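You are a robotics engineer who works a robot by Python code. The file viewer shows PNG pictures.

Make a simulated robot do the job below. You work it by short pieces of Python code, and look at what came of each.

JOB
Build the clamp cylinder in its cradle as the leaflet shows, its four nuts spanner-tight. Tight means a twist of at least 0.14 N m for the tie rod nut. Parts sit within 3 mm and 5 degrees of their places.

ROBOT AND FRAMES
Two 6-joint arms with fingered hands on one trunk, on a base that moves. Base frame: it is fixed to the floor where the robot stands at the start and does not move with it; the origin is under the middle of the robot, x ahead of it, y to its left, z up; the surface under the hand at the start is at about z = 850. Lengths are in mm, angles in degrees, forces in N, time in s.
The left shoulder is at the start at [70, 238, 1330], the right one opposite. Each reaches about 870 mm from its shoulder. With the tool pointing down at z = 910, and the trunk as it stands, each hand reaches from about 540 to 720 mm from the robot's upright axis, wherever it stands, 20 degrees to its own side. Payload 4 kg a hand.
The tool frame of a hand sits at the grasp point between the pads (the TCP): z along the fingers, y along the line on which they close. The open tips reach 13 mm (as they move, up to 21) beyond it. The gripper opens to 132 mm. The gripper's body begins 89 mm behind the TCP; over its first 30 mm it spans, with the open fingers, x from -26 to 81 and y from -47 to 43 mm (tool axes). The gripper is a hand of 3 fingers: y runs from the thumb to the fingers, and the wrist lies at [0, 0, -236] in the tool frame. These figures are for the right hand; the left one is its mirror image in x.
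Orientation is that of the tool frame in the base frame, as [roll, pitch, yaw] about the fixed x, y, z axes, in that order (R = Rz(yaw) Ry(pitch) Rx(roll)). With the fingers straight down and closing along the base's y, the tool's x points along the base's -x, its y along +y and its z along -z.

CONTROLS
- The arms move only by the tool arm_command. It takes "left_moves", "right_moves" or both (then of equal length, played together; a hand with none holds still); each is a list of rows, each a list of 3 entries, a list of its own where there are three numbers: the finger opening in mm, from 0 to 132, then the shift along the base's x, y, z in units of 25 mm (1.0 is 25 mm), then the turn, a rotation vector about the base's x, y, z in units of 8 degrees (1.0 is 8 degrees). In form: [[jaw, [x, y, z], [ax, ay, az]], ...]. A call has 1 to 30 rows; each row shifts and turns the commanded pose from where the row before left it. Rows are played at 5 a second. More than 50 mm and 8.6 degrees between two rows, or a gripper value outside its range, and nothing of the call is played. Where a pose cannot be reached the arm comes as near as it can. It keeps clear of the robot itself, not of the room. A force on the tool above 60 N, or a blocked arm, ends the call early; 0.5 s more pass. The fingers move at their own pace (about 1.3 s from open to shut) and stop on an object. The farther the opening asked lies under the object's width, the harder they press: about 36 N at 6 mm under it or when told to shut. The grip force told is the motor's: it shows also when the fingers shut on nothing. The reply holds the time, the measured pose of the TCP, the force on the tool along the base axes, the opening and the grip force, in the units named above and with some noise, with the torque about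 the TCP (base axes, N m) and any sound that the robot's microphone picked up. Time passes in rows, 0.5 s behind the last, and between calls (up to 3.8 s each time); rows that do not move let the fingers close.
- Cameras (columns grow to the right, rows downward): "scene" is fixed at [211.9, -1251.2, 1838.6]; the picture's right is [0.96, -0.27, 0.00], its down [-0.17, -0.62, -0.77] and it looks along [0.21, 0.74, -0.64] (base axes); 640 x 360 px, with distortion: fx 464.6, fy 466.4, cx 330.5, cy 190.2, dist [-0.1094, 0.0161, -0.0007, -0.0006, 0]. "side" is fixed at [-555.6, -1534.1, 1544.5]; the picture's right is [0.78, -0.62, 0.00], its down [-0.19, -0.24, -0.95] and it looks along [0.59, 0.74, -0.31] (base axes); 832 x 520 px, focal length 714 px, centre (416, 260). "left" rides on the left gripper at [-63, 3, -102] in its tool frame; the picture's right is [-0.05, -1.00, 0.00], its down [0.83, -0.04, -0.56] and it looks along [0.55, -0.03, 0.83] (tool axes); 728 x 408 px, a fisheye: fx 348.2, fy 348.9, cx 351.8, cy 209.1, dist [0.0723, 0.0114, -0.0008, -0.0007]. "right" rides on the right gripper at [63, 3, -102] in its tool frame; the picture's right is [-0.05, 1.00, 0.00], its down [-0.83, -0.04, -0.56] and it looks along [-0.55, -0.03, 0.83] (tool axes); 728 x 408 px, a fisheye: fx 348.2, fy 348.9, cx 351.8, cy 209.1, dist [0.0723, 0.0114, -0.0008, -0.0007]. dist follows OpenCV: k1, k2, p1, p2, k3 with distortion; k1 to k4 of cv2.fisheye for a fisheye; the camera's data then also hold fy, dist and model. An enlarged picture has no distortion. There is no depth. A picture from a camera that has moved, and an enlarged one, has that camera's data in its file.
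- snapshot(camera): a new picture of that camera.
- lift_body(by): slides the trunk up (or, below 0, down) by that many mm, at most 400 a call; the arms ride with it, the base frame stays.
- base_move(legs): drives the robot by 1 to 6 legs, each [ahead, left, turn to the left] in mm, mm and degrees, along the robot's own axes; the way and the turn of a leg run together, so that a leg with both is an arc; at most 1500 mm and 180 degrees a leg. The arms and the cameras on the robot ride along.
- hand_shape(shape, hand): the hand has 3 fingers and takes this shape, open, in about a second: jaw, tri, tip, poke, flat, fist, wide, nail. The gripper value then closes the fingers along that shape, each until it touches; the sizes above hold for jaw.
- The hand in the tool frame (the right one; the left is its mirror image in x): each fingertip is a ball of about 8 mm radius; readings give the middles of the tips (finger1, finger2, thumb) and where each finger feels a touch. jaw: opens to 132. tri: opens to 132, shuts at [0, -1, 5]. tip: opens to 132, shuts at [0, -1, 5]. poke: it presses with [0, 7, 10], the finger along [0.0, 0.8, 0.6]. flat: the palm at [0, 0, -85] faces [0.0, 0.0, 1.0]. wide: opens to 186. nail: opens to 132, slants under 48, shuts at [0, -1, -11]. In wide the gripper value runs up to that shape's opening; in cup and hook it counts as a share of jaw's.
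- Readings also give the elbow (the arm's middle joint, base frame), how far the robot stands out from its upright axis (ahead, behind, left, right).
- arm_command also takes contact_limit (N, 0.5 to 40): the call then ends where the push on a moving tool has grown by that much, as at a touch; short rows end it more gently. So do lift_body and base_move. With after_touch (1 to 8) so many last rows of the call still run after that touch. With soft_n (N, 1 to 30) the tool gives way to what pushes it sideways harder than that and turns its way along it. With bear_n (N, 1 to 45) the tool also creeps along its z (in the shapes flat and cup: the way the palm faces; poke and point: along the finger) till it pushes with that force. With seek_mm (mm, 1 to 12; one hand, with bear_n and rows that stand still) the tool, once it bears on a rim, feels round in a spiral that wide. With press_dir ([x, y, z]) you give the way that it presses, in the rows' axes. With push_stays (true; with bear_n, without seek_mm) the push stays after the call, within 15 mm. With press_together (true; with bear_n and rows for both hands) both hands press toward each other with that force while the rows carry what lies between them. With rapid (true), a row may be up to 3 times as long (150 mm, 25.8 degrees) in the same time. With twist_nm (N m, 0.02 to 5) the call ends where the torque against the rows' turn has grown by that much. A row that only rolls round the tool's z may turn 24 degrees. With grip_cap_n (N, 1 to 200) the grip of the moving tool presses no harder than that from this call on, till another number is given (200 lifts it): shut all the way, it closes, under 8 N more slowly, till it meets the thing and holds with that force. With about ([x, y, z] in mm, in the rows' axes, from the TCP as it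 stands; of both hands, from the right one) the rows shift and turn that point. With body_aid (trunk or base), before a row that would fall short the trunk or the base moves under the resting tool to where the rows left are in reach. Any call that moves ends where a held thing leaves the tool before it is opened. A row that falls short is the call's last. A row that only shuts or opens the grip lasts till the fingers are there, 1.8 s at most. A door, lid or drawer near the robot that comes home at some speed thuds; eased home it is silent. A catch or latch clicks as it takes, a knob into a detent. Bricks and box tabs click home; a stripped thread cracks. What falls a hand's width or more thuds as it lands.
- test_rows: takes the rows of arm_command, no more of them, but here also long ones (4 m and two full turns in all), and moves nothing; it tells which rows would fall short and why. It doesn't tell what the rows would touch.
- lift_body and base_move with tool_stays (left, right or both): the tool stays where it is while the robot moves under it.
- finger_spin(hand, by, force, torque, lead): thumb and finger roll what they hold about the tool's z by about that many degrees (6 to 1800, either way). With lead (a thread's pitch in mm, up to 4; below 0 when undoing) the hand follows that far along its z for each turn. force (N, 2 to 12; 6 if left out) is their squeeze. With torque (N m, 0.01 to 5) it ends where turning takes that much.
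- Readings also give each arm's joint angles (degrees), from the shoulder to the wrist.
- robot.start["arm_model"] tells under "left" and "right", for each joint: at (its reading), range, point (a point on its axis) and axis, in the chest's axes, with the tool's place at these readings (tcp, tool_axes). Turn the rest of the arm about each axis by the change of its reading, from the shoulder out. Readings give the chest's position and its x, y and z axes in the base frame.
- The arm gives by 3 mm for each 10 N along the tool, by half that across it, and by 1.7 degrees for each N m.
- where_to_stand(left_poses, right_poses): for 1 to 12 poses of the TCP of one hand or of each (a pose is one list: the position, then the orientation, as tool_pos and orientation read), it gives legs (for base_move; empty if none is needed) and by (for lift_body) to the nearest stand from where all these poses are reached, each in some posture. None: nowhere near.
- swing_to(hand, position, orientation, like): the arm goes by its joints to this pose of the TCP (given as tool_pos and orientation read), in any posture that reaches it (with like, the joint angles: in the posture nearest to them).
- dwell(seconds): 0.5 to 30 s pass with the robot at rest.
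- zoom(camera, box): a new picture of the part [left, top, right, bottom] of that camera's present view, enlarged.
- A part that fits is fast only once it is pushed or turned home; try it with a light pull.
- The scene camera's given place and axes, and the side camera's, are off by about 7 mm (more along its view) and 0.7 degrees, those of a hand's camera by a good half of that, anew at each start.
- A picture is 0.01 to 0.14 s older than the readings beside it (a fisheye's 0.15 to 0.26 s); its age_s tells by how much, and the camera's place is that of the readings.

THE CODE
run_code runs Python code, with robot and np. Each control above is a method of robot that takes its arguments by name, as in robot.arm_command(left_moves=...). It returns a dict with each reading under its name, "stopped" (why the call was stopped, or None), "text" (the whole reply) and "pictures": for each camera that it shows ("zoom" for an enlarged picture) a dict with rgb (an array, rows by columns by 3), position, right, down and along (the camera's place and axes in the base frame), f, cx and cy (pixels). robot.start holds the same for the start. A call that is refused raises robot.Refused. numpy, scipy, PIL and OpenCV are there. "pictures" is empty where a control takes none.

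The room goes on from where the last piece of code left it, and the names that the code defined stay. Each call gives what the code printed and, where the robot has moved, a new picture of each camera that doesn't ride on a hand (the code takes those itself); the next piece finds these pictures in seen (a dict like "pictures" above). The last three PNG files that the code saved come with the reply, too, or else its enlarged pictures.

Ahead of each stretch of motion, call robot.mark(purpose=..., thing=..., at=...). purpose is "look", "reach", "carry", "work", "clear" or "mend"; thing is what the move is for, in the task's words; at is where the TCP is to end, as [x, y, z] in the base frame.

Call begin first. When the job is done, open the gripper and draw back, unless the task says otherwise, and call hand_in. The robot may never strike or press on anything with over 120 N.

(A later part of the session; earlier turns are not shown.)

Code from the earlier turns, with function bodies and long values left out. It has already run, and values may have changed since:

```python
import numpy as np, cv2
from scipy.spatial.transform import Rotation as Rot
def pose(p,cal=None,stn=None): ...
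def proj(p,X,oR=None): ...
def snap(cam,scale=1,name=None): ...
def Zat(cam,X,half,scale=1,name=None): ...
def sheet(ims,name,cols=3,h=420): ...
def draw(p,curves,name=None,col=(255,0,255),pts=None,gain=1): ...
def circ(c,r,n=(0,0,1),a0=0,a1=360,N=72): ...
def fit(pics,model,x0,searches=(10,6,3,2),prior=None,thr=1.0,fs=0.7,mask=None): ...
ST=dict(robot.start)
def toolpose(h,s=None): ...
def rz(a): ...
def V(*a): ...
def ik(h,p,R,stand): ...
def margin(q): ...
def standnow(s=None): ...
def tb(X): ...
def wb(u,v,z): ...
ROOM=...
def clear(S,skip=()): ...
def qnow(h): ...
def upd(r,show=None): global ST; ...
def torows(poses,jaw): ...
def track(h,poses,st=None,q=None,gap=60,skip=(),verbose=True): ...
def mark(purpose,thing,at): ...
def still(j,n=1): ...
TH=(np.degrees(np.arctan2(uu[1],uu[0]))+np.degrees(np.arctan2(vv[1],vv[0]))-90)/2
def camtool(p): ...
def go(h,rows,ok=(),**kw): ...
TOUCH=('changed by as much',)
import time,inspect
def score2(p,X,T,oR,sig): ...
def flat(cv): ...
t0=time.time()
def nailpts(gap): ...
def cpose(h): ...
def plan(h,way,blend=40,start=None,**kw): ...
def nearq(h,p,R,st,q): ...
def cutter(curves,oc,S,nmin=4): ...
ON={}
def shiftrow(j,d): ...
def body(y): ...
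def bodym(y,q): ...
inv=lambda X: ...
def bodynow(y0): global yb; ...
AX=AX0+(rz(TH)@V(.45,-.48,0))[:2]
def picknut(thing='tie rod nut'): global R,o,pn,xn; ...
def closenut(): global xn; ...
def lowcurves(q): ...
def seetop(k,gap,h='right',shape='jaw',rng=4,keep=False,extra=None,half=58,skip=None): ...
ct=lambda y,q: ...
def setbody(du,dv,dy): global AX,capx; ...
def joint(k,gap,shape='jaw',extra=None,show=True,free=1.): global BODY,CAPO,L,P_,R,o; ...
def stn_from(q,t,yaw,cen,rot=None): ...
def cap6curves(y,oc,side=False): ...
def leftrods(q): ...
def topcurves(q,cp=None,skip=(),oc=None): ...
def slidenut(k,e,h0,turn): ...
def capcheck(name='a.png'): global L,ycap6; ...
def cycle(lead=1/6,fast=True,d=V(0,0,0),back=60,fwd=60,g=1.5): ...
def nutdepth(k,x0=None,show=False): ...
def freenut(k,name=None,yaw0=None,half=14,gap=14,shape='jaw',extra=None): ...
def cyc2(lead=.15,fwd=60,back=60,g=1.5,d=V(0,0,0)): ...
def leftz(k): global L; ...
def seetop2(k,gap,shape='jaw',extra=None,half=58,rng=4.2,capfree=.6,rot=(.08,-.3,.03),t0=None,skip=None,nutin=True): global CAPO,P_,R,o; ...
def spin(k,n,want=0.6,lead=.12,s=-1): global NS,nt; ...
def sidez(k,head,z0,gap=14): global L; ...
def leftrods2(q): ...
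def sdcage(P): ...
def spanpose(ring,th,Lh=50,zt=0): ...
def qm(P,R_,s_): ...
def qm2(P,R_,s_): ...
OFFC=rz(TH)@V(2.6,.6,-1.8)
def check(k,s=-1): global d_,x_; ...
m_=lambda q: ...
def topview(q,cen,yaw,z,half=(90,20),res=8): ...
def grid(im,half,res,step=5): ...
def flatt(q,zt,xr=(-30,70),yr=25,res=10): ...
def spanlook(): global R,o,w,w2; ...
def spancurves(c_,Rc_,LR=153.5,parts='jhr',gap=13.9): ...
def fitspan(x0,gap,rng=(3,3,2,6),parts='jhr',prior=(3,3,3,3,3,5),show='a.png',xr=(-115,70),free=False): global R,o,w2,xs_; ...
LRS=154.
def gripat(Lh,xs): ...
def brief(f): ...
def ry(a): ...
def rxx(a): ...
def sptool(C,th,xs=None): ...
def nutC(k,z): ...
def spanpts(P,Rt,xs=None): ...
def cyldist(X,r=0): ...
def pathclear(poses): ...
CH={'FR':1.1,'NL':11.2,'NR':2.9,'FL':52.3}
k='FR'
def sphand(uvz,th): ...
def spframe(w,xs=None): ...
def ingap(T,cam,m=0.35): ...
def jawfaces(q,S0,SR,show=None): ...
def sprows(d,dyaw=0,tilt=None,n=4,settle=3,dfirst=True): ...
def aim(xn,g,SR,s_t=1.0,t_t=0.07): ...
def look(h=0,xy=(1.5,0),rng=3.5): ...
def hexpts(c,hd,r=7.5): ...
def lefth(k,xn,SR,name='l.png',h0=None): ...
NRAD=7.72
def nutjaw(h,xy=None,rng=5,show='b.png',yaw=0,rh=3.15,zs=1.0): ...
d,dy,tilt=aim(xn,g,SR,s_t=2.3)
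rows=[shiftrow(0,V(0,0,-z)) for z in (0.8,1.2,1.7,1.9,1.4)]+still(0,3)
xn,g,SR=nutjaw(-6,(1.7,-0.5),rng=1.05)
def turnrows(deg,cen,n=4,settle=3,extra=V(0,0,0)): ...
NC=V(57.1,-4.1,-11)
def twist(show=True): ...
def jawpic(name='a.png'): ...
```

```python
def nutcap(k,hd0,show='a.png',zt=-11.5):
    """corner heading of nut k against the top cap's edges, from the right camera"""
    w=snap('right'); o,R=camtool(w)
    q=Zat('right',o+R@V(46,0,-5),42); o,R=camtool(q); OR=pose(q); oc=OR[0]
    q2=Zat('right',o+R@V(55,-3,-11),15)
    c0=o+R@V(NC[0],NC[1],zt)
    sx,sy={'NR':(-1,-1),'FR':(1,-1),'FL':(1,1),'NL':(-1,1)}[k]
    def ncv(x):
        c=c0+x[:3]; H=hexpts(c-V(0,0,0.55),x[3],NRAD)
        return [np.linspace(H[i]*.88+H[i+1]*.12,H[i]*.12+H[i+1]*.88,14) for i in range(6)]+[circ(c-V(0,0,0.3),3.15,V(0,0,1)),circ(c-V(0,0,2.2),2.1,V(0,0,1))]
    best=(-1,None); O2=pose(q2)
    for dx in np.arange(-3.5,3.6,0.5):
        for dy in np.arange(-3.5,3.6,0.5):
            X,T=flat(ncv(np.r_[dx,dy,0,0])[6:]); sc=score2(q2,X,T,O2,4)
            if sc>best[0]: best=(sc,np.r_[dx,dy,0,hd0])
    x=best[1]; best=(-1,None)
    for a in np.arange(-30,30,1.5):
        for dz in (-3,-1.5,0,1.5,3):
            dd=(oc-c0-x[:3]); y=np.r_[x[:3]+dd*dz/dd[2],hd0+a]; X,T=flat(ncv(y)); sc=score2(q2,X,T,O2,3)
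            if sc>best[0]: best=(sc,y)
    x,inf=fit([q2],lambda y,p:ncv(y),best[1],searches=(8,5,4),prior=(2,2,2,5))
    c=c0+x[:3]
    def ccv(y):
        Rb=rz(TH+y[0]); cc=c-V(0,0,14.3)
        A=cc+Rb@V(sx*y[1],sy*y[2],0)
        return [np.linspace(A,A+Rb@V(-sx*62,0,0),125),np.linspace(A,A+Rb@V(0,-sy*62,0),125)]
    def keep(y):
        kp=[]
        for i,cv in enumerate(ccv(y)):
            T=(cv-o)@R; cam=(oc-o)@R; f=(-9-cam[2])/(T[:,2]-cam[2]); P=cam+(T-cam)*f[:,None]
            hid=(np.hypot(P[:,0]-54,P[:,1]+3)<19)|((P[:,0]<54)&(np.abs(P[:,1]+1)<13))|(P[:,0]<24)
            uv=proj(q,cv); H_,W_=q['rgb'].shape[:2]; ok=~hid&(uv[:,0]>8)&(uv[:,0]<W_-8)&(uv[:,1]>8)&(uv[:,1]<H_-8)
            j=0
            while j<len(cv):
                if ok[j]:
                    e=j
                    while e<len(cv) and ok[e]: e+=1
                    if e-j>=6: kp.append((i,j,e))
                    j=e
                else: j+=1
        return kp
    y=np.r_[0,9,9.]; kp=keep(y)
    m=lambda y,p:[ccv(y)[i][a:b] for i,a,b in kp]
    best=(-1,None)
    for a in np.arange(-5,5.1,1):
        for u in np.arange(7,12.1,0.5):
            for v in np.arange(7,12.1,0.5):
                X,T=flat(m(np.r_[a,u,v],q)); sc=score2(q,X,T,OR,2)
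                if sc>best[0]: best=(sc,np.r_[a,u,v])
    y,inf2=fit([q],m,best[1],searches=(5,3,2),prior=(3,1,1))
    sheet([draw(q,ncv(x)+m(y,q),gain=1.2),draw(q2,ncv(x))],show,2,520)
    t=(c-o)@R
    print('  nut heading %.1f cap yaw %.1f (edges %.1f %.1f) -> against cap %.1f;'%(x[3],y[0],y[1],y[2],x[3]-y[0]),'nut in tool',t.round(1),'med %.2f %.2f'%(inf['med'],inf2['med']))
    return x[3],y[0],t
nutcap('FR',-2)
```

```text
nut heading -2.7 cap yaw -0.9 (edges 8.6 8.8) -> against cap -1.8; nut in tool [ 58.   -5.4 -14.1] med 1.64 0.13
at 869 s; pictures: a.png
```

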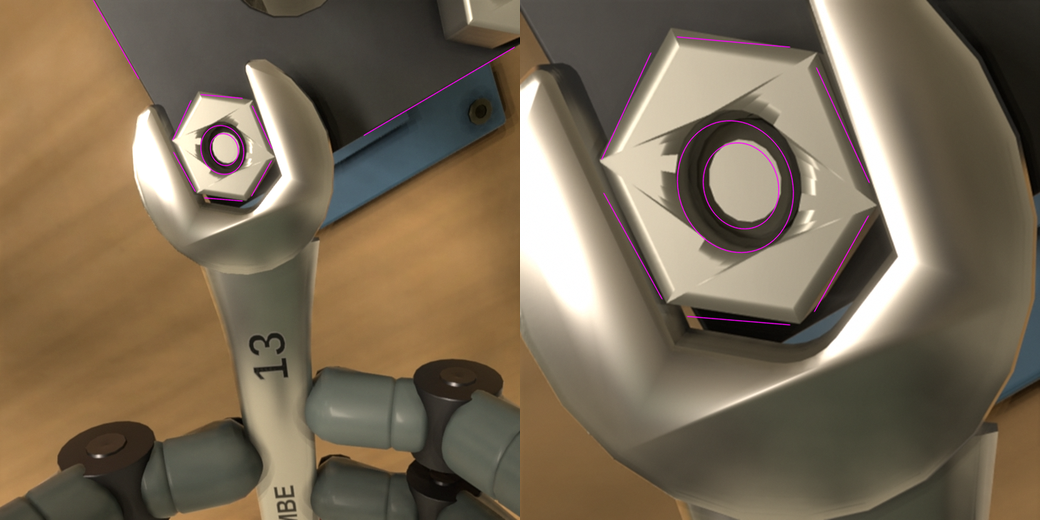

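```python
NC=V(57.8,-5.0,-11)
o,R=toolpose('right')
r=go('right',turnrows(-5,NC*V(0.8,1,1),n=4,extra=R[:,0]*V(1,1,0)*0.8),ok=TOUCH+('torque','twist'),twist_nm=0.15)
twist(); nutcap('FR',-4); q=Zat('left',V(AX[0],AX[1],1030),40,name='l.png')
```

```text
t=870.3 right tb=[  74.94  -44.27 1019.2 ] pos=[447.7, -189.1, 1019.2] ori=[-179.8, -2.3, 162.5] F=[2.2, 0.7, 0.1] T=[-0.03, 0.08, 0.05] gap=8.3 grip=16.1 q=[ 32.  12.  65.  13. -98.   4.]
   stopped: None | left_mean force: [0.07, -0.01, 0.19] | right_mean force: [2.23, 1.19, -0.94] | right_touch: [[12.7, 6.3, -11.4], [-11.3, 6.1, -10.3], [0.2, -7.6, -12.8]] | right joints allow a turn about the tool's z of: [160.0, -170.0]
  twist 0.145 (couple 0.050, sideways 1.81 N, along -1.81 N, z -0.94) heading -30.0 [[11.4, 11.5, -10.9], [-12.2, 11.9, -11.3], [-0.2, -14.5, -13.4]]
  nut heading -10.0 cap yaw -0.9 (edges 8.9 9.1) -> against cap -9.1; nut in tool [ 57.5  -6.4 -13.7] med 0.96 0.11
at 870 s; pictures: scene, side, a.png, l.png
```

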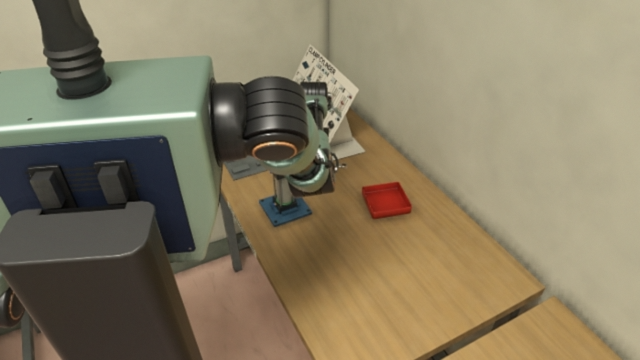

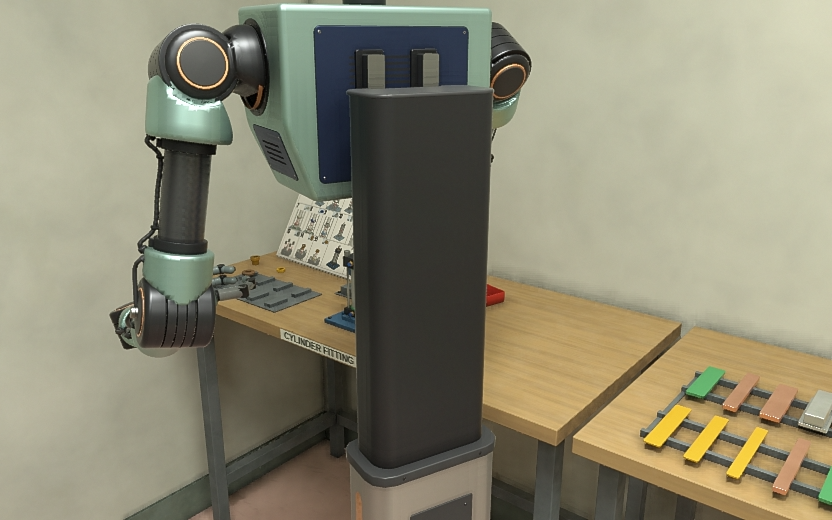

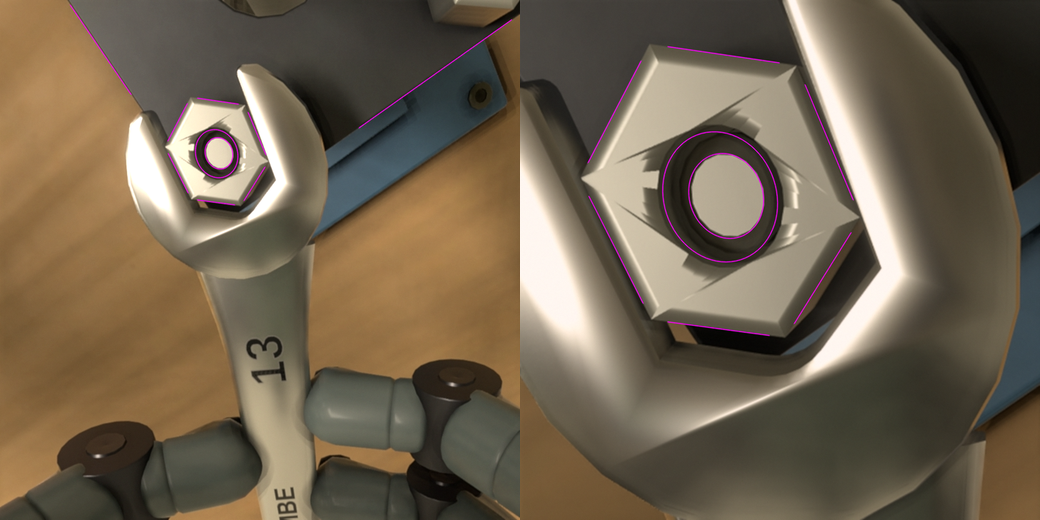

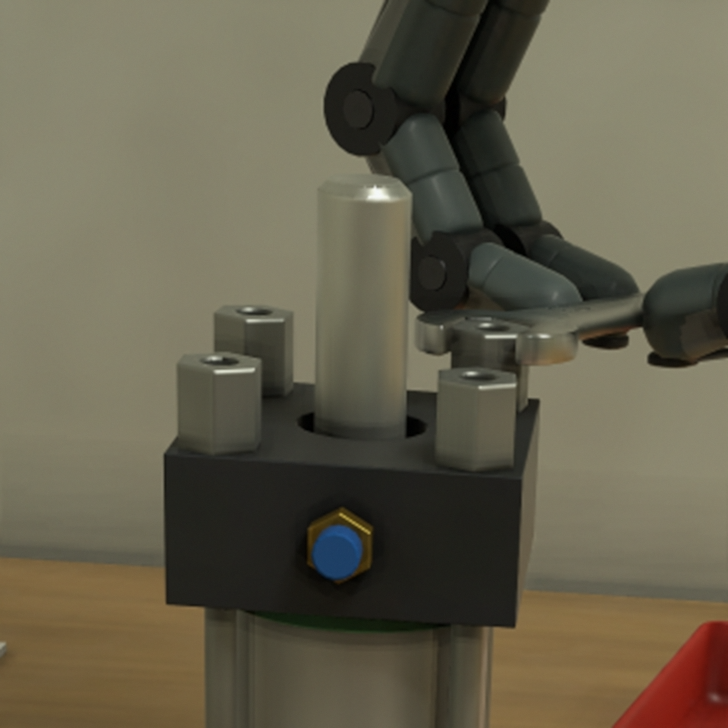

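```python
NC=V(57.5,-6.2,-11)
o,R=toolpose('right')
r=go('right',turnrows(-10,NC*V(0.88,1,1),n=6,settle=4,extra=R[:,0]*V(1,1,0)*-0.3),ok=TOUCH+('torque','twist'),twist_nm=0.15)
twist(); nutcap('FR',-18); q=Zat('left',V(AX[0],AX[1],1030),40,name='l.png')
```

```text
t=872.4 right tb=[  71.97  -53.54 1020.3 ] pos=[446.8, -198.8, 1020.3] ori=[-179.6, -2.4, 152.5] F=[-1.2, 2.7, -0.6] T=[0.02, 0.0, 0.09] gap=8.4 grip=16.4 q=[ 30.  13.  69.  14. -99.  15.]
   stopped: None | left_mean force: [0.4, -0.24, 0.16] | right_mean force: [-0.87, 2.43, -1.11] | right_touch: [[11.8, 6.0, -10.9], [-12.0, 5.4, -11.5], [0.1, -7.1, -13.1]] | right joints allow a turn about the tool's z of: [150.0, -180.0]
  twist 0.202 (couple 0.090, sideways 1.76 N, along 1.85 N, z -1.11) heading -40.0 [[11.4, 11.5, -10.9], [-12.2, 11.9, -11.3], [-0.2, -14.5, -13.4]]
  nut heading -20.3 cap yaw -1.3 (edges 8.3 9.4) -> against cap -19.0; nut in tool [ 57.9  -6.4 -12.2] med 1.03 0.11
at 872 s; pictures: scene, side, a.png, l.png
```

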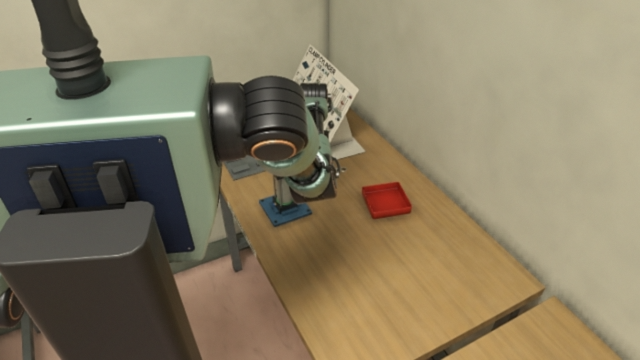

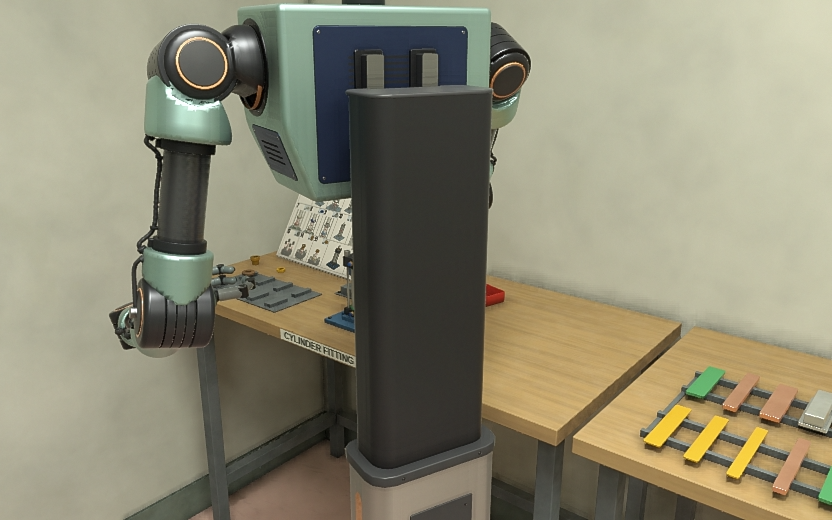

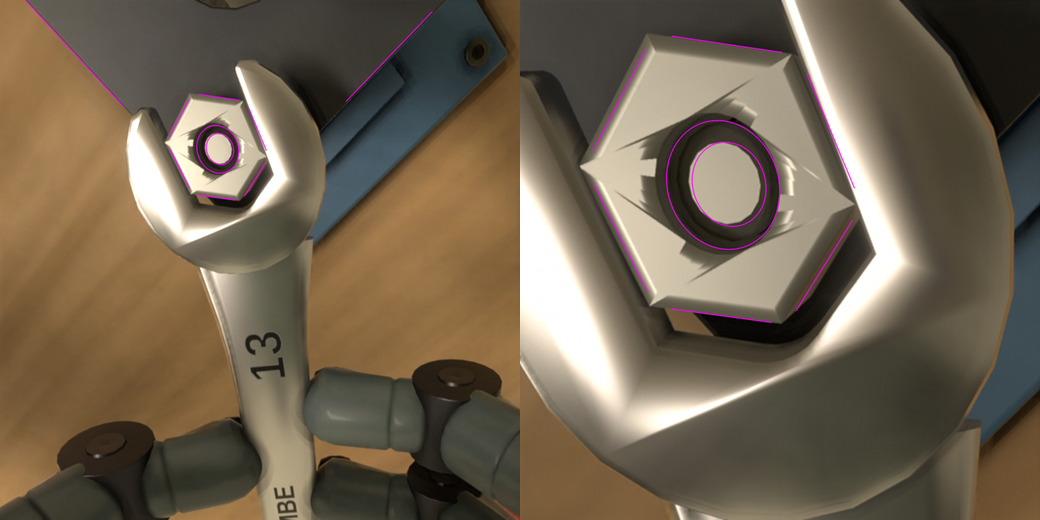

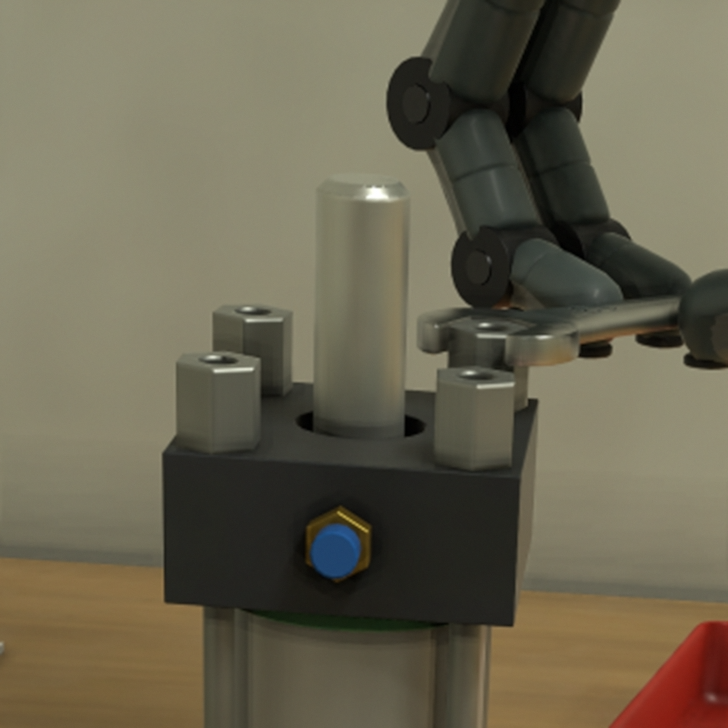

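```python
NC=V(57.8,-6.4,-11)
o,R=toolpose('right')
r=go('right',turnrows(-5,NC*V(0.9,1,1),n=3,settle=3),ok=TOUCH+('torque','twist'),twist_nm=0.12)
t1=twist(); upd(robot.dwell(seconds=0.5)); t2=twist()
nutcap('FR',-25)
```

```text
t=873.7 right tb=[  68.9  -58.6 1019.6] pos=[444.9, -204.4, 1019.6] ori=[-179.9, -2.4, 147.3] F=[-0.8, 2.4, -1.1] T=[0.02, 0.0, 0.06] gap=8.6 grip=16.3 q=[ 28.  13.  71.  14. -99.  21.]
   stopped: None | left_mean force: [-0.19, 0.01, 0.33] | right_mean force: [-0.52, 2.6, -0.65] | right_touch: [[10.0, 6.2, -11.0], [-11.9, 5.8, -10.7], [0.4, -7.6, -11.6]] | right joints allow a turn about the tool's z of: [150.0, -190.0]
  twist 0.181 (couple 0.060, sideways 1.91 N, along 1.81 N, z -0.65) heading -45.2 [[11.4, 11.5, -10.9], [-12.2, 11.9, -11.3], [-0.2, -14.5, -13.4]]
   stopped: None | left_mean force: [0.01, 0.29, -0.27] | right_mean force: [-0.07, 2.45, -0.16] | right_touch: [[10.7, 6.0, -10.5], [-12.4, 5.9, -11.1], [0.5, -7.9, -13.0]]
  twist 0.185 (couple 0.060, sideways 2.02 N, along 1.37 N, z -0.16) heading -45.2 [[11.4, 11.5, -10.9], [-12.2, 11.9, -11.3], [-0.2, -14.5, -13.4]]
  nut heading -24.2 cap yaw -1.3 (edges 9.3 9.7) -> against cap -22.9; nut in tool [ 57.9  -7.3 -10.5] med 1.27 0.11
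at 874 s; pictures: scene, side, a.png
```

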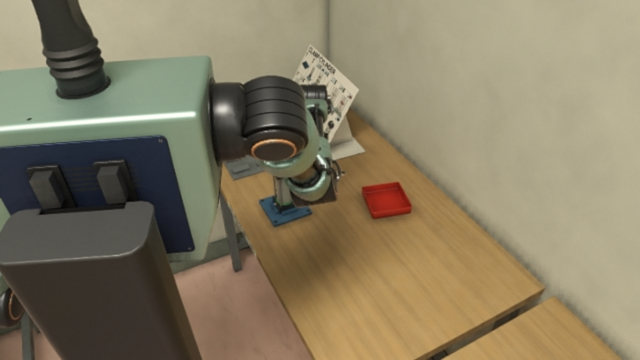

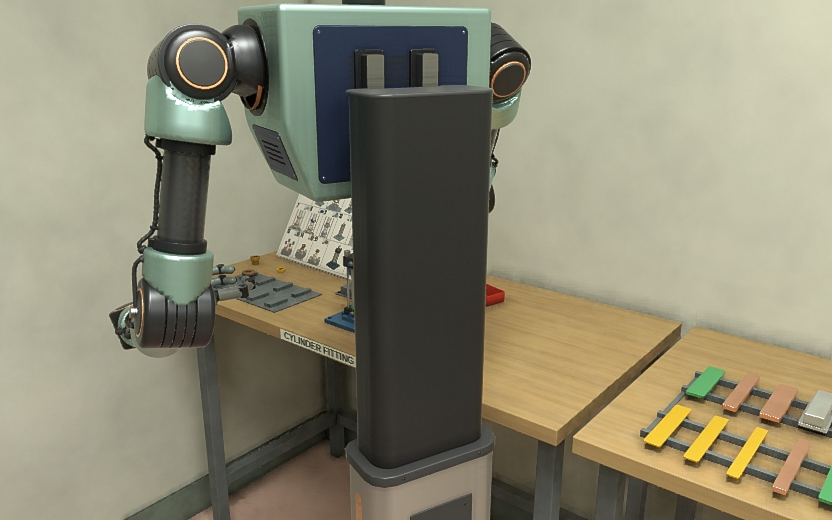

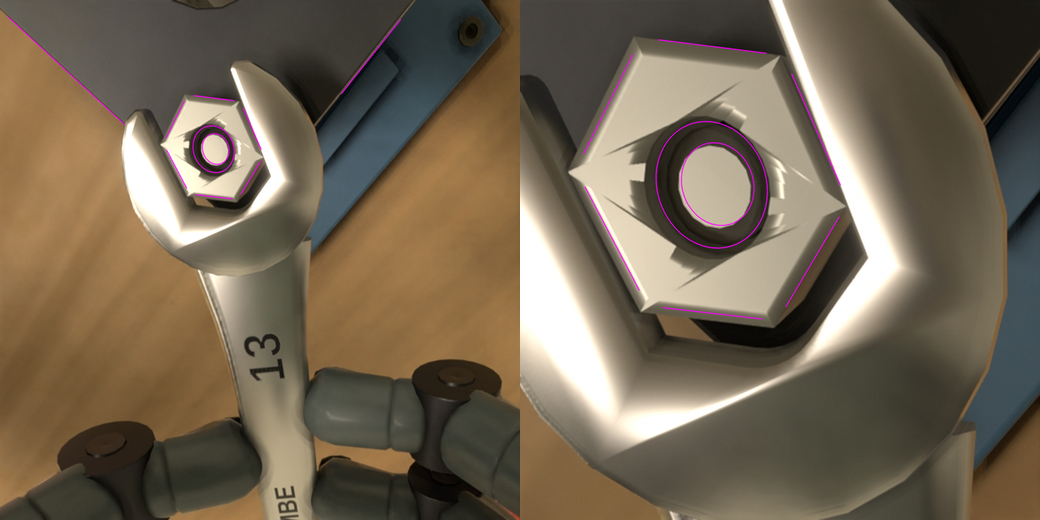

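```python
NC=V(57.9,-7.0,-11)
o,R=toolpose('right')
r=go('right',turnrows(-10,NC*V(0.85,1,1),n=5,settle=3,extra=R[:,0]*V(1,1,0)*0.3),ok=TOUCH+('torque','twist'),twist_nm=0.12)
t1=twist()
nutcap('FR',-33); q=Zat('left',V(AX[0],AX[1],1030),40,name='l.png')
```

```text
t=875.9 right tb=[  64.27  -63.31 1020.2 ] pos=[441.4, -210.0, 1020.2] ori=[-179.8, -2.2, 137.2] F=[0.3, 1.8, -1.6] T=[-0.01, -0.02, 0.07] gap=8.7 grip=16.0 q=[  26.   13.   74.   14. -100.   31.]
   stopped: None | left_mean force: [-0.06, 0.38, -0.58] | right_mean force: [0.13, 2.68, -0.39] | right_touch: [[10.7, 5.3, -11.2], [-12.2, 7.1, -10.8], [1.4, -7.9, -13.0]] | right joints allow a turn about the tool's z of: [140.0, -200.0]
  twist 0.200 (couple 0.070, sideways 2.06 N, along 1.71 N, z -0.39) heading -55.3 [[11.4, 11.5, -10.9], [-12.2, 11.9, -11.3], [-0.2, -14.5, -13.4]]
  nut heading -32.6 cap yaw -1.5 (edges 11.4 9.7) -> against cap -31.2; nut in tool [ 57.6  -9.1 -10.4] med 1.18 0.11
at 876 s; pictures: scene, side, a.png, l.png
```

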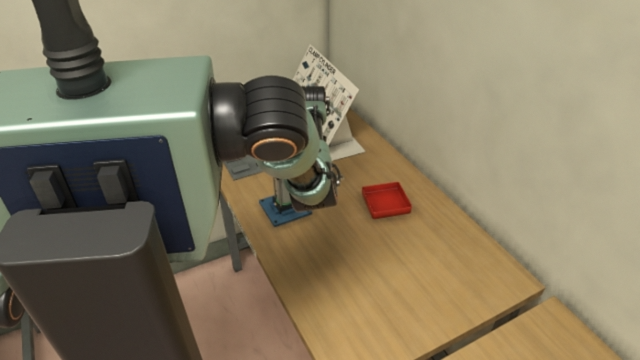

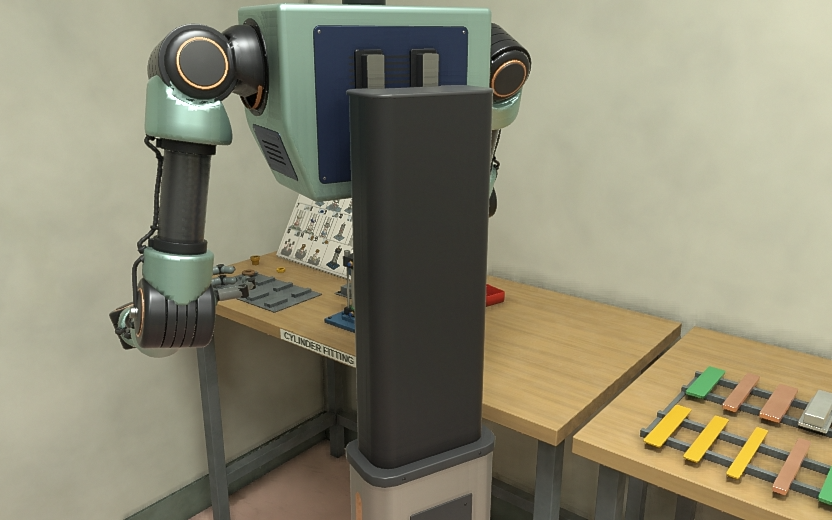

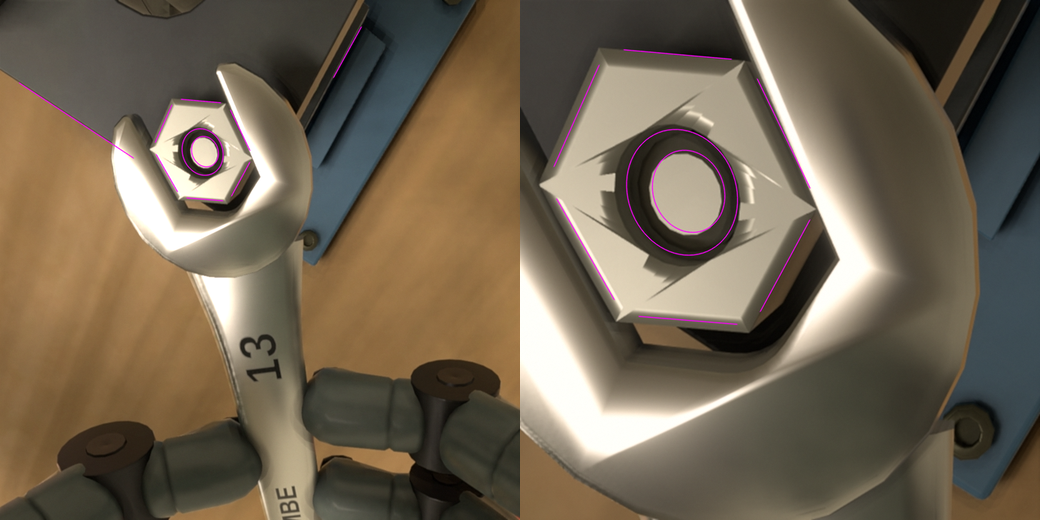

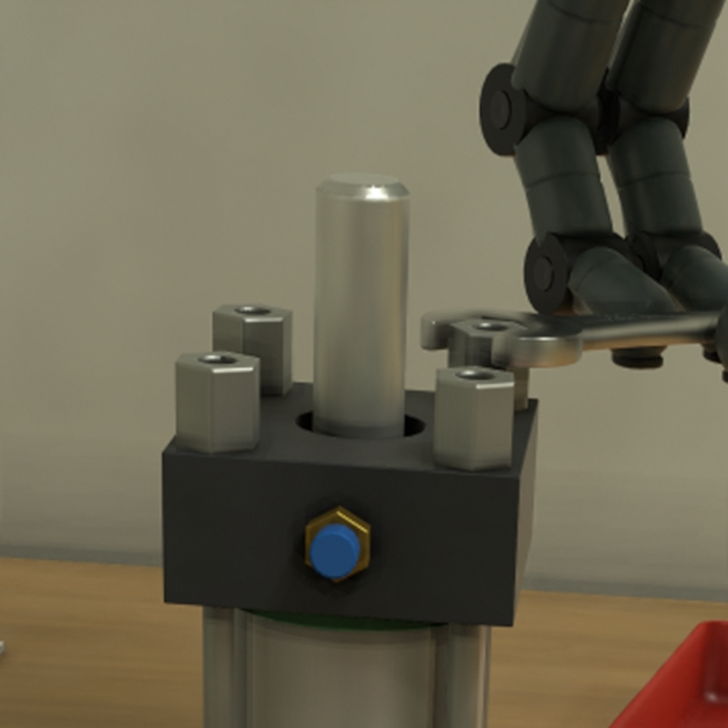

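```python
TW={'FR':0.20}
NC=V(57.6,-9.0,-11)
o,R=toolpose('right')
r=go('right',turnrows(7.5,NC*V(0.7,1,1),n=4,settle=2,extra=R[:,0]*V(1,1,0)*0.3),ok=TOUCH)
twist(); jawpic()
```

```text
t=877.4 right tb=[  66.38  -59.78 1019.6 ] pos=[442.7, -206.1, 1019.6] ori=[-179.9, -2.4, 144.4] F=[0.0, 0.0, -1.0] T=[0.03, 0.03, -0.02] gap=8.5 grip=16.1 q=[ 28.  13.  72.  14. -99.  24.]
   stopped: None | left_mean force: [-0.08, 0.01, 0.36] | right_mean force: [-0.11, -0.3, -0.76] | right_touch: [[12.0, 6.1, -11.1], [-12.1, 6.1, -10.8], [-0.5, -8.4, -13.0]] | right joints allow a turn about the tool's z of: [140.0, -190.0]
  twist -0.038 (couple -0.020, sideways -0.31 N, along -0.12 N, z -0.76) heading -48.1 [[11.4, 11.5, -10.9], [-12.2, 10.9, -9.8], [-0.6, -15.0, -12.2]]
at 877 s; pictures: scene, side, a.png
```

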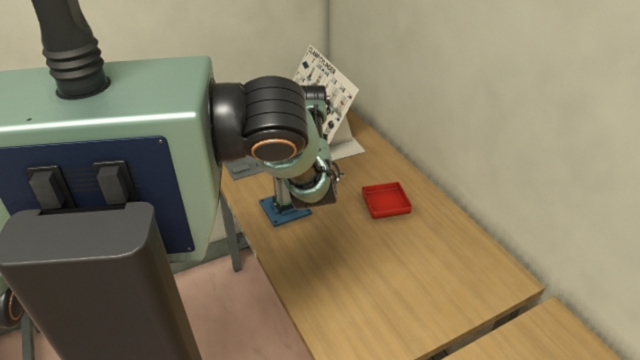

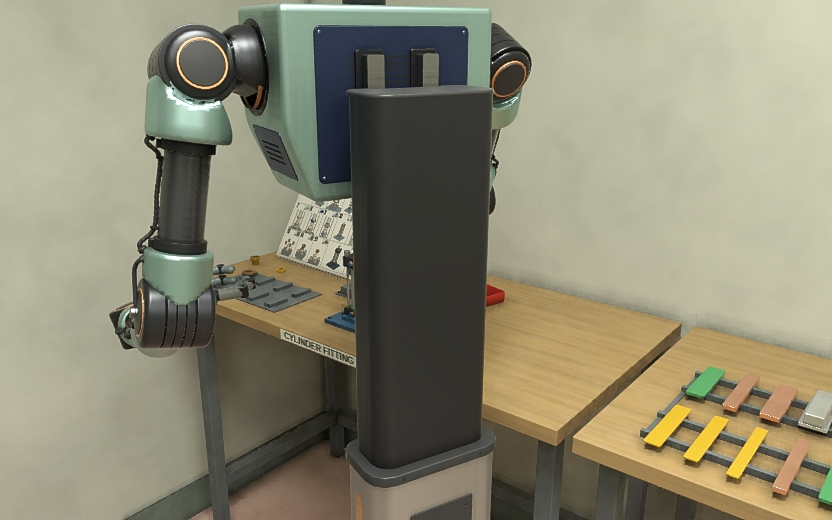

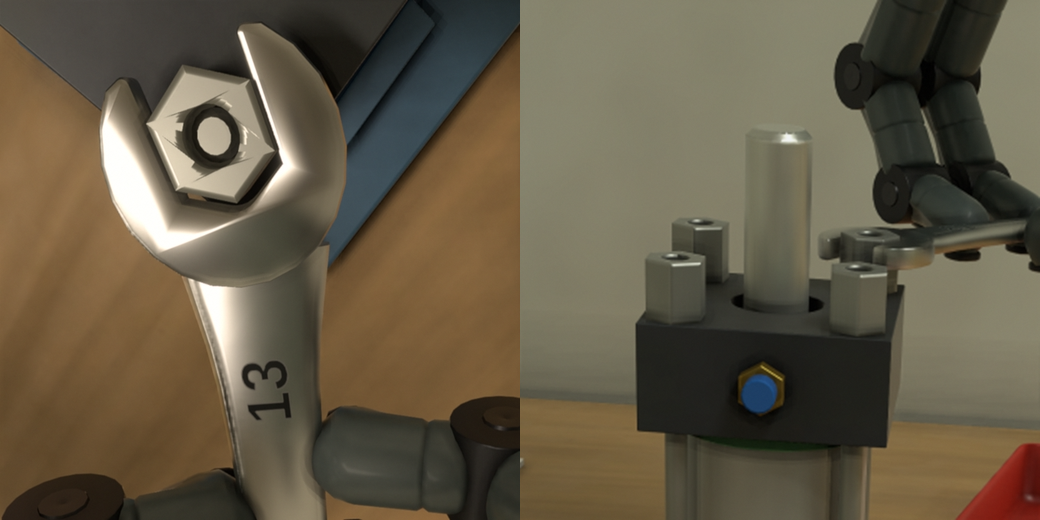

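```python
CH['FR']=-32.6
xs_=np.r_[55.4,-4.3,-10.3,0,-3.0,0]
def J(u,v,z,th): return sptool(wb(u,v,z)+OFFC,th)
p0,R0=cpose('right')
st=standnow(); stL=(st[0],st[1],st[2],st[3]-100)
back=-R0[:,0]*V(1,1,0)
wayA=[(p0+back*2+V(0,0,14),R0),J(24,-20,1080,-35),J(6,2,1086,30)]
posesA=plan('right',wayA,blend=14,v=18,w=7); print(len(posesA)); pathclear(posesA); qa=track('right',posesA,skip=('cage',))
k='NL'; th0=CH[k]-1.2-16.5+120
pH,RH=sptool(nutC(k,ON[k]+5+5)+OFFC+V(0,0,-1.5),th0)
cN=tb(nutC(k,1039))
wayB=[J(-20,20,1084,98),J(cN[0]-1,cN[1]+1,1064,th0),(pH,RH)]
posesB=plan('right',wayB,start=wayA[-1],blend=14,v=18,w=7); print(len(posesB)); pathclear(posesB)
for dz in (-70,-85,-100):
    stL=(st[0],st[1],st[2],st[3]+dz)
    q0=nearq('right',*wayA[-1],stL,qa[-1] if qa is not None else qnow('right')); print(dz,q0)
    _=track('right',posesB,st=stL,q=q0,skip=('cage',))
    print('  NL',[ (th,round(qm2(*sptool(nutC('NL',1038)+OFFC,th),stL)[0])) for th in range(120,55,-10)])
    print('  FL',[ (th,round(qm2(*sptool(nutC('FL',1038)+OFFC,th),stL)[0])) for th in range(100,-35,-10)])
    print('  left',[ (np.round(s),round(margin(s))) for s in ik('left',*toolpose('left'),stL)][:1])
```

```text
16
  spanner [ 4  5  7  8 10 10 10 11 11 12 13 13 14 14 15 15] 
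  fingers [25 26 31 37 45 43 42 41 38 36 34 33 34 36 37 38]
  15 rows; q min [  29.    5.   39.    5. -104.  -55.] max [ 53.  13.  73.  14. -94.  24.] end [ 53.   5.  39.   5. -94. -55.] margin 11.0 max step 6.8 clear (44, 'prod/finger')
16
  spanner [15 15 15 15 14 14 14 14 14 13 14 13  8  9  8  7] 
  fingers [38 37 35 33 32 33 36 39 41 42 45 46 41 37 31 27]
-70 [  54.18    5.36   49.5     5.04 -106.21  -53.91]
  15 rows; q min [  53.   -7.   44.   -6. -106. -130.] max [  57.    5.   50.    5. -100.  -54.] end [  53.   -7.   45.   -6. -100. -130.] margin 3.3 max step 6.5 clear (43, 'prod/finger')
  NL [(120, 3), (110, 4), (100, 5), (90, 6), (80, 7), (70, 8), (60, 9)]
  FL [(100, 9), (90, -99), (80, -99), (70, -99), (60, -99), (50, -99), (40, -99), (30, 6), (20, 15), (10, 18), (0, 17), (-10, 15), (-20, 13), (-30, 12)]
  left [(array([-14.,  14.,  99., 113., -67.,  -8.]), 25)]
-85 [  54.87    5.41   50.93    5.08 -108.33  -53.81]
  15 rows; q min [  53.   -7.   46.   -6. -108. -130.] max [  57.    5.   51.    5. -103.  -54.] end [  53.   -7.   47.   -6. -103. -130.] margin 3.2 max step 6.5 clear (43, 'prod/finger')
  NL [(120, 3), (110, 4), (100, 5), (90, 6), (80, 7), (70, 8), (60, 9)]
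  FL [(100, 9), (90, 6), (80, -99), (70, -99), (60, -99), (50, -99), (40, 3), (30, 12), (20, 17), (10, 17), (0, 15), (-10, 13), (-20, 11), (-30, 9)]
  left [(array([-14.,  15., 102., 112., -66.,  -6.]), 25)]
-100 [  55.7     5.46   52.13    5.1  -110.35  -53.71]
  15 rows; q min [  54.   -7.   47.   -6. -110. -130.] max [  58.    5.   52.    5. -105.  -54.] end [  54.   -7.   49.   -6. -105. -130.] margin 3.2 max step 6.6 clear (43, 'prod/finger')
  NL [(120, 3), (110, 4), (100, 5), (90, 6), (80, 7), (70, 8), (60, 9)]
  FL [(100, 9), (90, 10), (80, 6), (70, -1), (60, -99), (50, 4), (40, 10), (30, 16), (20, 17), (10, 15), (0, 12), (-10, 11), (-20, 9), (-30, 7)]
  left [(array([-14.,  16., 104., 112., -64.,  -3.]), 26)]
at 877 s; pictures: scene, side
```

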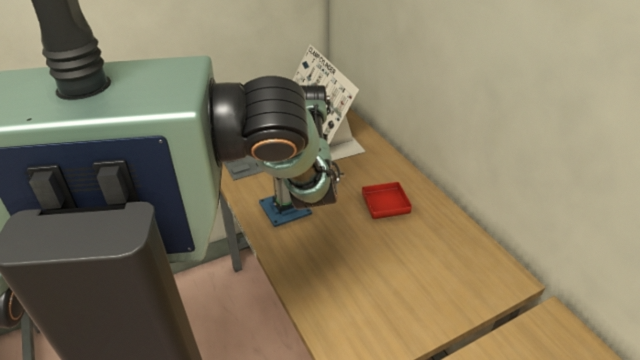

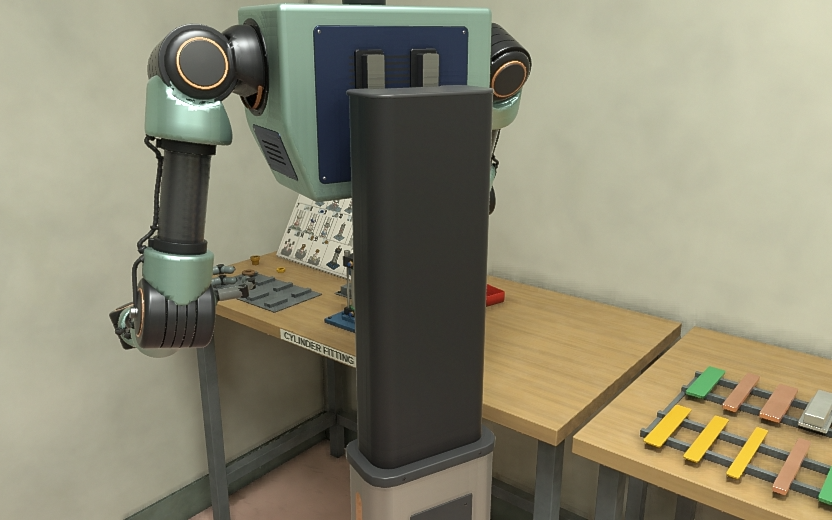

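```python
mark('carry','spanner',pH)
r=go('right',torows(posesA[:4],0),ok=TOUCH,contact_limit=3) if False else None
rows=torows(posesA,0)
r=go('right',rows)
upd(robot.lift_body(by=-100,tool_stays='both'))
st=standnow(); print(st,ST['right_fingertips'],ST['right_touch'])
fitspan(xs_,ST['right_finger_gap'],rng=(2,2,2,3),prior=(3,3,3,2,3,5))
```

```text
t=881.5 right tb=[  53.54   33.82 1069.7 ] pos=[409.9, -117.5, 1069.7] ori=[-179.9, -3.0, -137.3] F=[-0.2, -0.3, -0.3] T=[-0.04, 0.0, -0.03] gap=8.5 grip=15.8 q=[ 51.   5.  43.   5. -97. -55.]
   stopped: None | right_touch: [[11.6, 6.3, -11.0], [-11.9, 6.0, -11.5], [0.3, -8.2, -12.1]] | right joints allow a turn about the tool's z of: [220.0, -110.0]
   stopped: None | right_touch: [[11.4, 5.8, -11.6], [-11.8, 6.5, -11.6], [0.0, -7.6, -12.3]]
(38.8, -717.6, 81.7, 1392.9) [[11.4, 11.5, -10.9], [-11.9, 11.9, -10.5], [-0.4, -13.9, -12.0]] [[11.4, 5.8, -11.6], [-11.8, 6.5, -11.6], [0.0, -7.6, -12.3]]
  spanner in tool [ 55.19  -5.57  -9.55  -3.43  -2.04  -1.09 154.  ] med 0.95
at 884 s; pictures: scene, side, a.png
```

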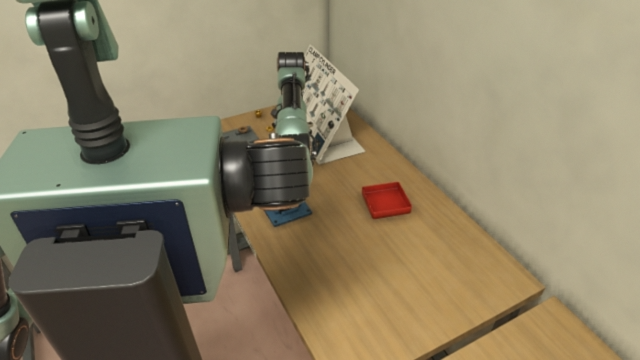

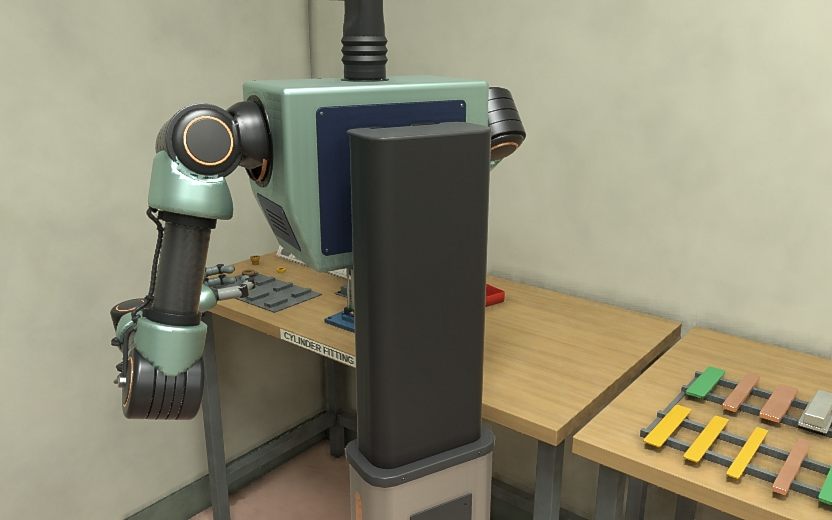

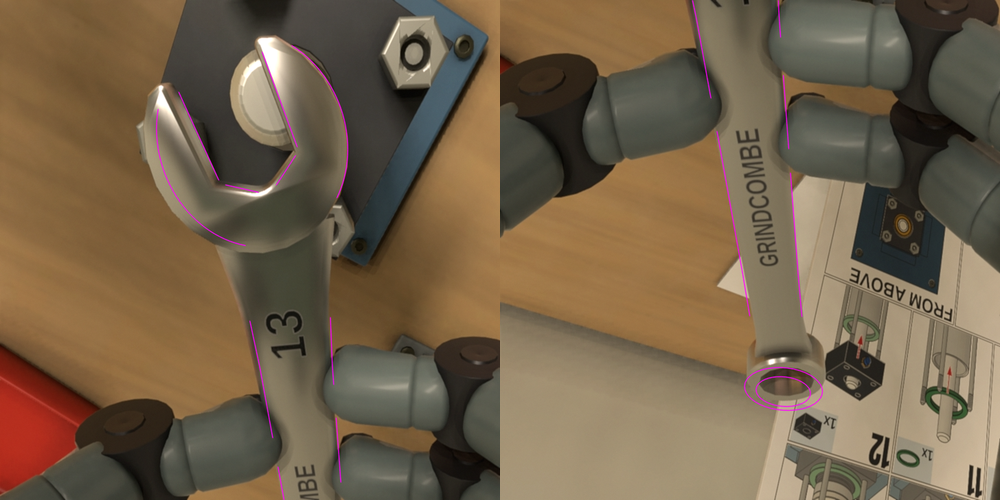

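```python
def fitspan2(show='a.png',x0=None,nut=False):
    global xs_
    x0=xs_ if x0 is None else x0
    w=snap('right'); o,R=camtool(w)
    qa=Zat('right',o+R@V(44,0,-11),30); qb=Zat('right',o+R@V(-60,0,-11),48)
    o,R=camtool(qa); S=nailpts(ST['right_finger_gap']); S=np.c_[o+S[:,:3]@R.T,S[:,3]+1.5]; oc=pose(qa)[0]
    def cvs(x):
        Rs=Rot.from_rotvec(x[3:6],degrees=True).as_matrix()
        return spancurves(o+R@x[:3],R@Rs,LRS,parts='jhr')
    kp=cutter(cvs(x0),oc,S)
    m=lambda x,p:[cvs(x)[i][a:b] for i,a,b in kp]
    OA,OB=pose(qa),pose(qb); cand=[]
    for pit in np.arange(-7,4.1,1.0):
        for yw in np.arange(-4,3.1,0.7):
            for dz in (-13.8,-12.6):
              for dy in (-0.6,0,0.6):
                x=np.r_[x0[0],-4.5+dy+55.4*np.radians(yw),dz-55.4*np.radians(pit),0,pit,yw]
                X,T=flat(m(x,None)); cand.append((score2(qa,X,T,OA,3)+score2(qb,X,T,OB,3),x))
    cand.sort(key=lambda c:-c[0]); best=None
    for sc,x in cand[:4]:
        x,inf=fit([qa,qb],m,x,searches=(8,5,4,3),prior=(2,2,2,1.5,2,3))
        X,T=flat(m(x,None)); sc=score2(qa,X,T,OA,1.5)+score2(qb,X,T,OB,1.5)
        if best is None or sc>best[0]: best=(sc,x,inf['med'])
    xs_=best[1]; print('  spanner in tool',xs_.round(2),'med %.2f'%best[2])
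    if show: sheet([draw(qa,m(xs_,0)),draw(qb,m(xs_,0))],show,2,480)
import time; t0=time.time(); fitspan2(); print(time.time()-t0)
print({k_:v for k_,v in ROOM.items()} if isinstance(ROOM,dict) else ROOM)
for kk,ths in (('NL',range(120,55,-15)),('FL',range(45,-35,-15))):
    print(kk,[(th,clear(np.c_[spanpts(*sptool(nutC(kk,1038)+OFFC,th))[12:24],np.ones(12)],skip=('cage','prod'))) for th in ths])
```

```text
Traceback (most recent call last):
  File "code340", line 26, in <module>
    import time; t0=time.time(); fitspan2(); print(time.time()-t0)
                                 ~~~~~~~~^^
  File "code340", line 18, in fitspan2
    X,T=flat(m(x,None)); cand.append((score2(qa,X,T,OA,3)+score2(qb,X,T,OB,3),x))
             ~^^^^^^^^
  File "code340", line 11, in <lambda>
    m=lambda x,p:[cvs(x)[i][a:b] for i,a,b in kp]
                                              ^^
TypeError: 'function' object is not iterable
at 884 s; pictures: 1943_zoom.png, 1944_zoom.png
```

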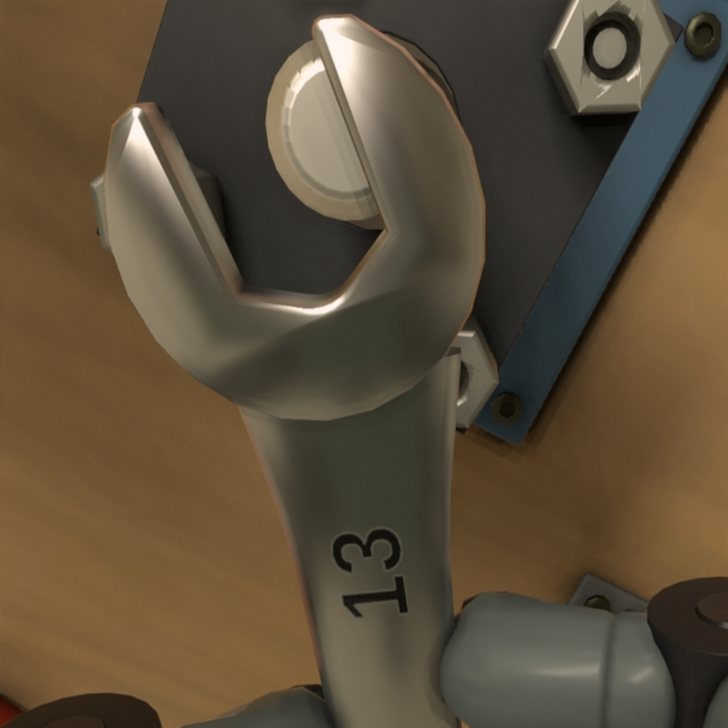

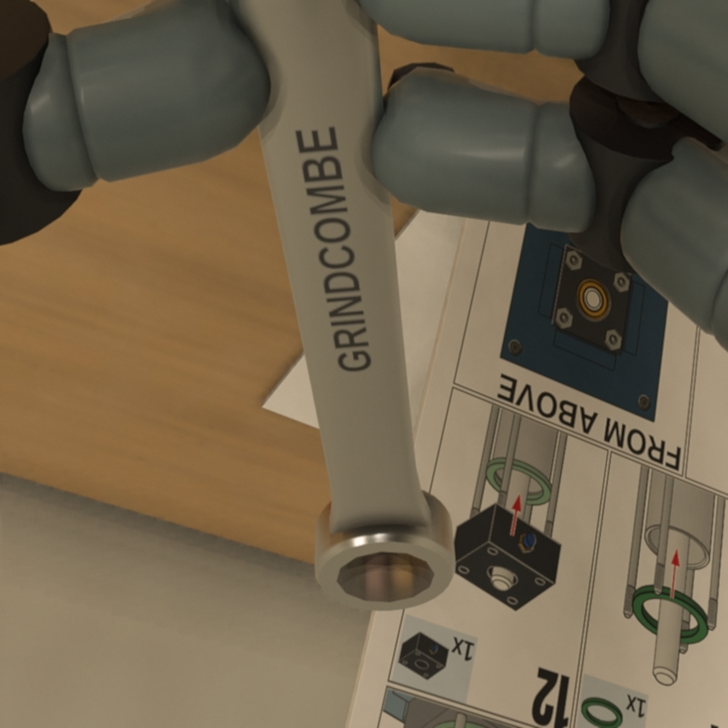

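```python
def fitspan2(show='a.png',x0=None):
    global xs_
    x0=xs_ if x0 is None else x0
    w=snap('right'); o,R=camtool(w)
    qa=Zat('right',o+R@V(44,0,-11),30); qb=Zat('right',o+R@V(-60,0,-11),48)
    o,R=camtool(qa); S=nailpts(ST['right_finger_gap']); S=np.c_[o+S[:,:3]@R.T,S[:,3]+1.5]; oc=pose(qa)[0]
    def cvs(x):
        Rs=Rot.from_rotvec(x[3:6],degrees=True).as_matrix()
        return spancurves(o+R@x[:3],R@Rs,LRS,parts='jhr')
    cut=cutter(cvs(x0),oc,S)
    m=lambda x,p:cut(cvs(x))
    OA,OB=pose(qa),pose(qb); cand=[]
    for pit in np.arange(-7,4.1,1.0):
        for yw in np.arange(-4,3.1,0.7):
            for dz in (-13.8,-12.6):
              for dy in (-0.6,0,0.6):
                x=np.r_[x0[0],-4.5+dy+55.4*np.radians(yw),dz-55.4*np.radians(pit),0,pit,yw]
                X,T=flat(m(x,None)); cand.append((score2(qa,X,T,OA,3)+score2(qb,X,T,OB,3),x))
    cand.sort(key=lambda c:-c[0]); best=None
    for sc,x in cand[:4]:
        x,inf=fit([qa,qb],m,x,searches=(8,5,4,3),prior=(2,2,2,1.5,2,3))
        X,T=flat(m(x,None)); sc=score2(qa,X,T,OA,1.5)+score2(qb,X,T,OB,1.5)
        if best is None or sc>best[0]: best=(sc,x,inf['med'])
    xs_=best[1]; print('  spanner in tool',xs_.round(2),'med %.2f'%best[2])
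    if show: sheet([draw(qa,m(xs_,0)),draw(qb,m(xs_,0))],show,2,480)
import time; t0=time.time(); fitspan2(); print(time.time()-t0)
print(ROOM)
for kk,ths in (('NL',range(120,55,-15)),('FL',range(45,-35,-15))):
    print(kk,[(th,clear(np.c_[spanpts(*sptool(nutC(kk,1038)+OFFC,th))[12:24],np.ones(12)],skip=('cage','prod'))) for th in ths])
```

```text
spanner in tool [ 55.34  -5.65 -14.47  -1.4    0.64  -1.21] med 0.86
11.549279928207397
{'table': <function <lambda> at 0x7fd9d91d8860>, 'table2': <function <lambda> at 0x7fd9d91d8900>, 'wallL': <function <lambda> at 0x7fd9d91d89a0>, 'wallB': <function <lambda> at 0x7fd9d91d8a40>, 'leaflet': <function sdleaf at 0x7fd9d91d87c0>, 'tray': <function <lambda> at 0x7fd9d91d8cc0>, 'legL': <function <lambda> at 0x7fd9d91d8d60>, 'legR': <function <lambda> at 0x7fd9d91d8e00>, 'bench3': <function <lambda> at 0x7fd9d8f299e0>, 'cage': <function sdcage at 0x7fd9d8f144a0>, 'holder': <function <lambda> at 0x7fd9d91d8ae0>, 'prod': <function <lambda> at 0x7fd9d8f0f4c0>, 'nuts': <function <lambda> at 0x7fd9d8edeac0>}
Traceback (most recent call last):
  File "code341", line 29, in <module>
    print(kk,[(th,clear(np.c_[spanpts(*sptool(nutC(kk,1038)+OFFC,th))[12:24],np.ones(12)],skip=('cage','prod'))) for th in ths])
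                  ~~~~~^^^^^^^^^^^^^^^^^^^^^^^^^^^^^^^^^^^^^^^^^^^^^^^^^^^^^^^^^^^^^^^^^^^^^^^^^^^^^^^^^^^^^^^^
IndexError: index 4 is out of bounds for axis 1 with size 4
at 884 s; pictures: a.png
```

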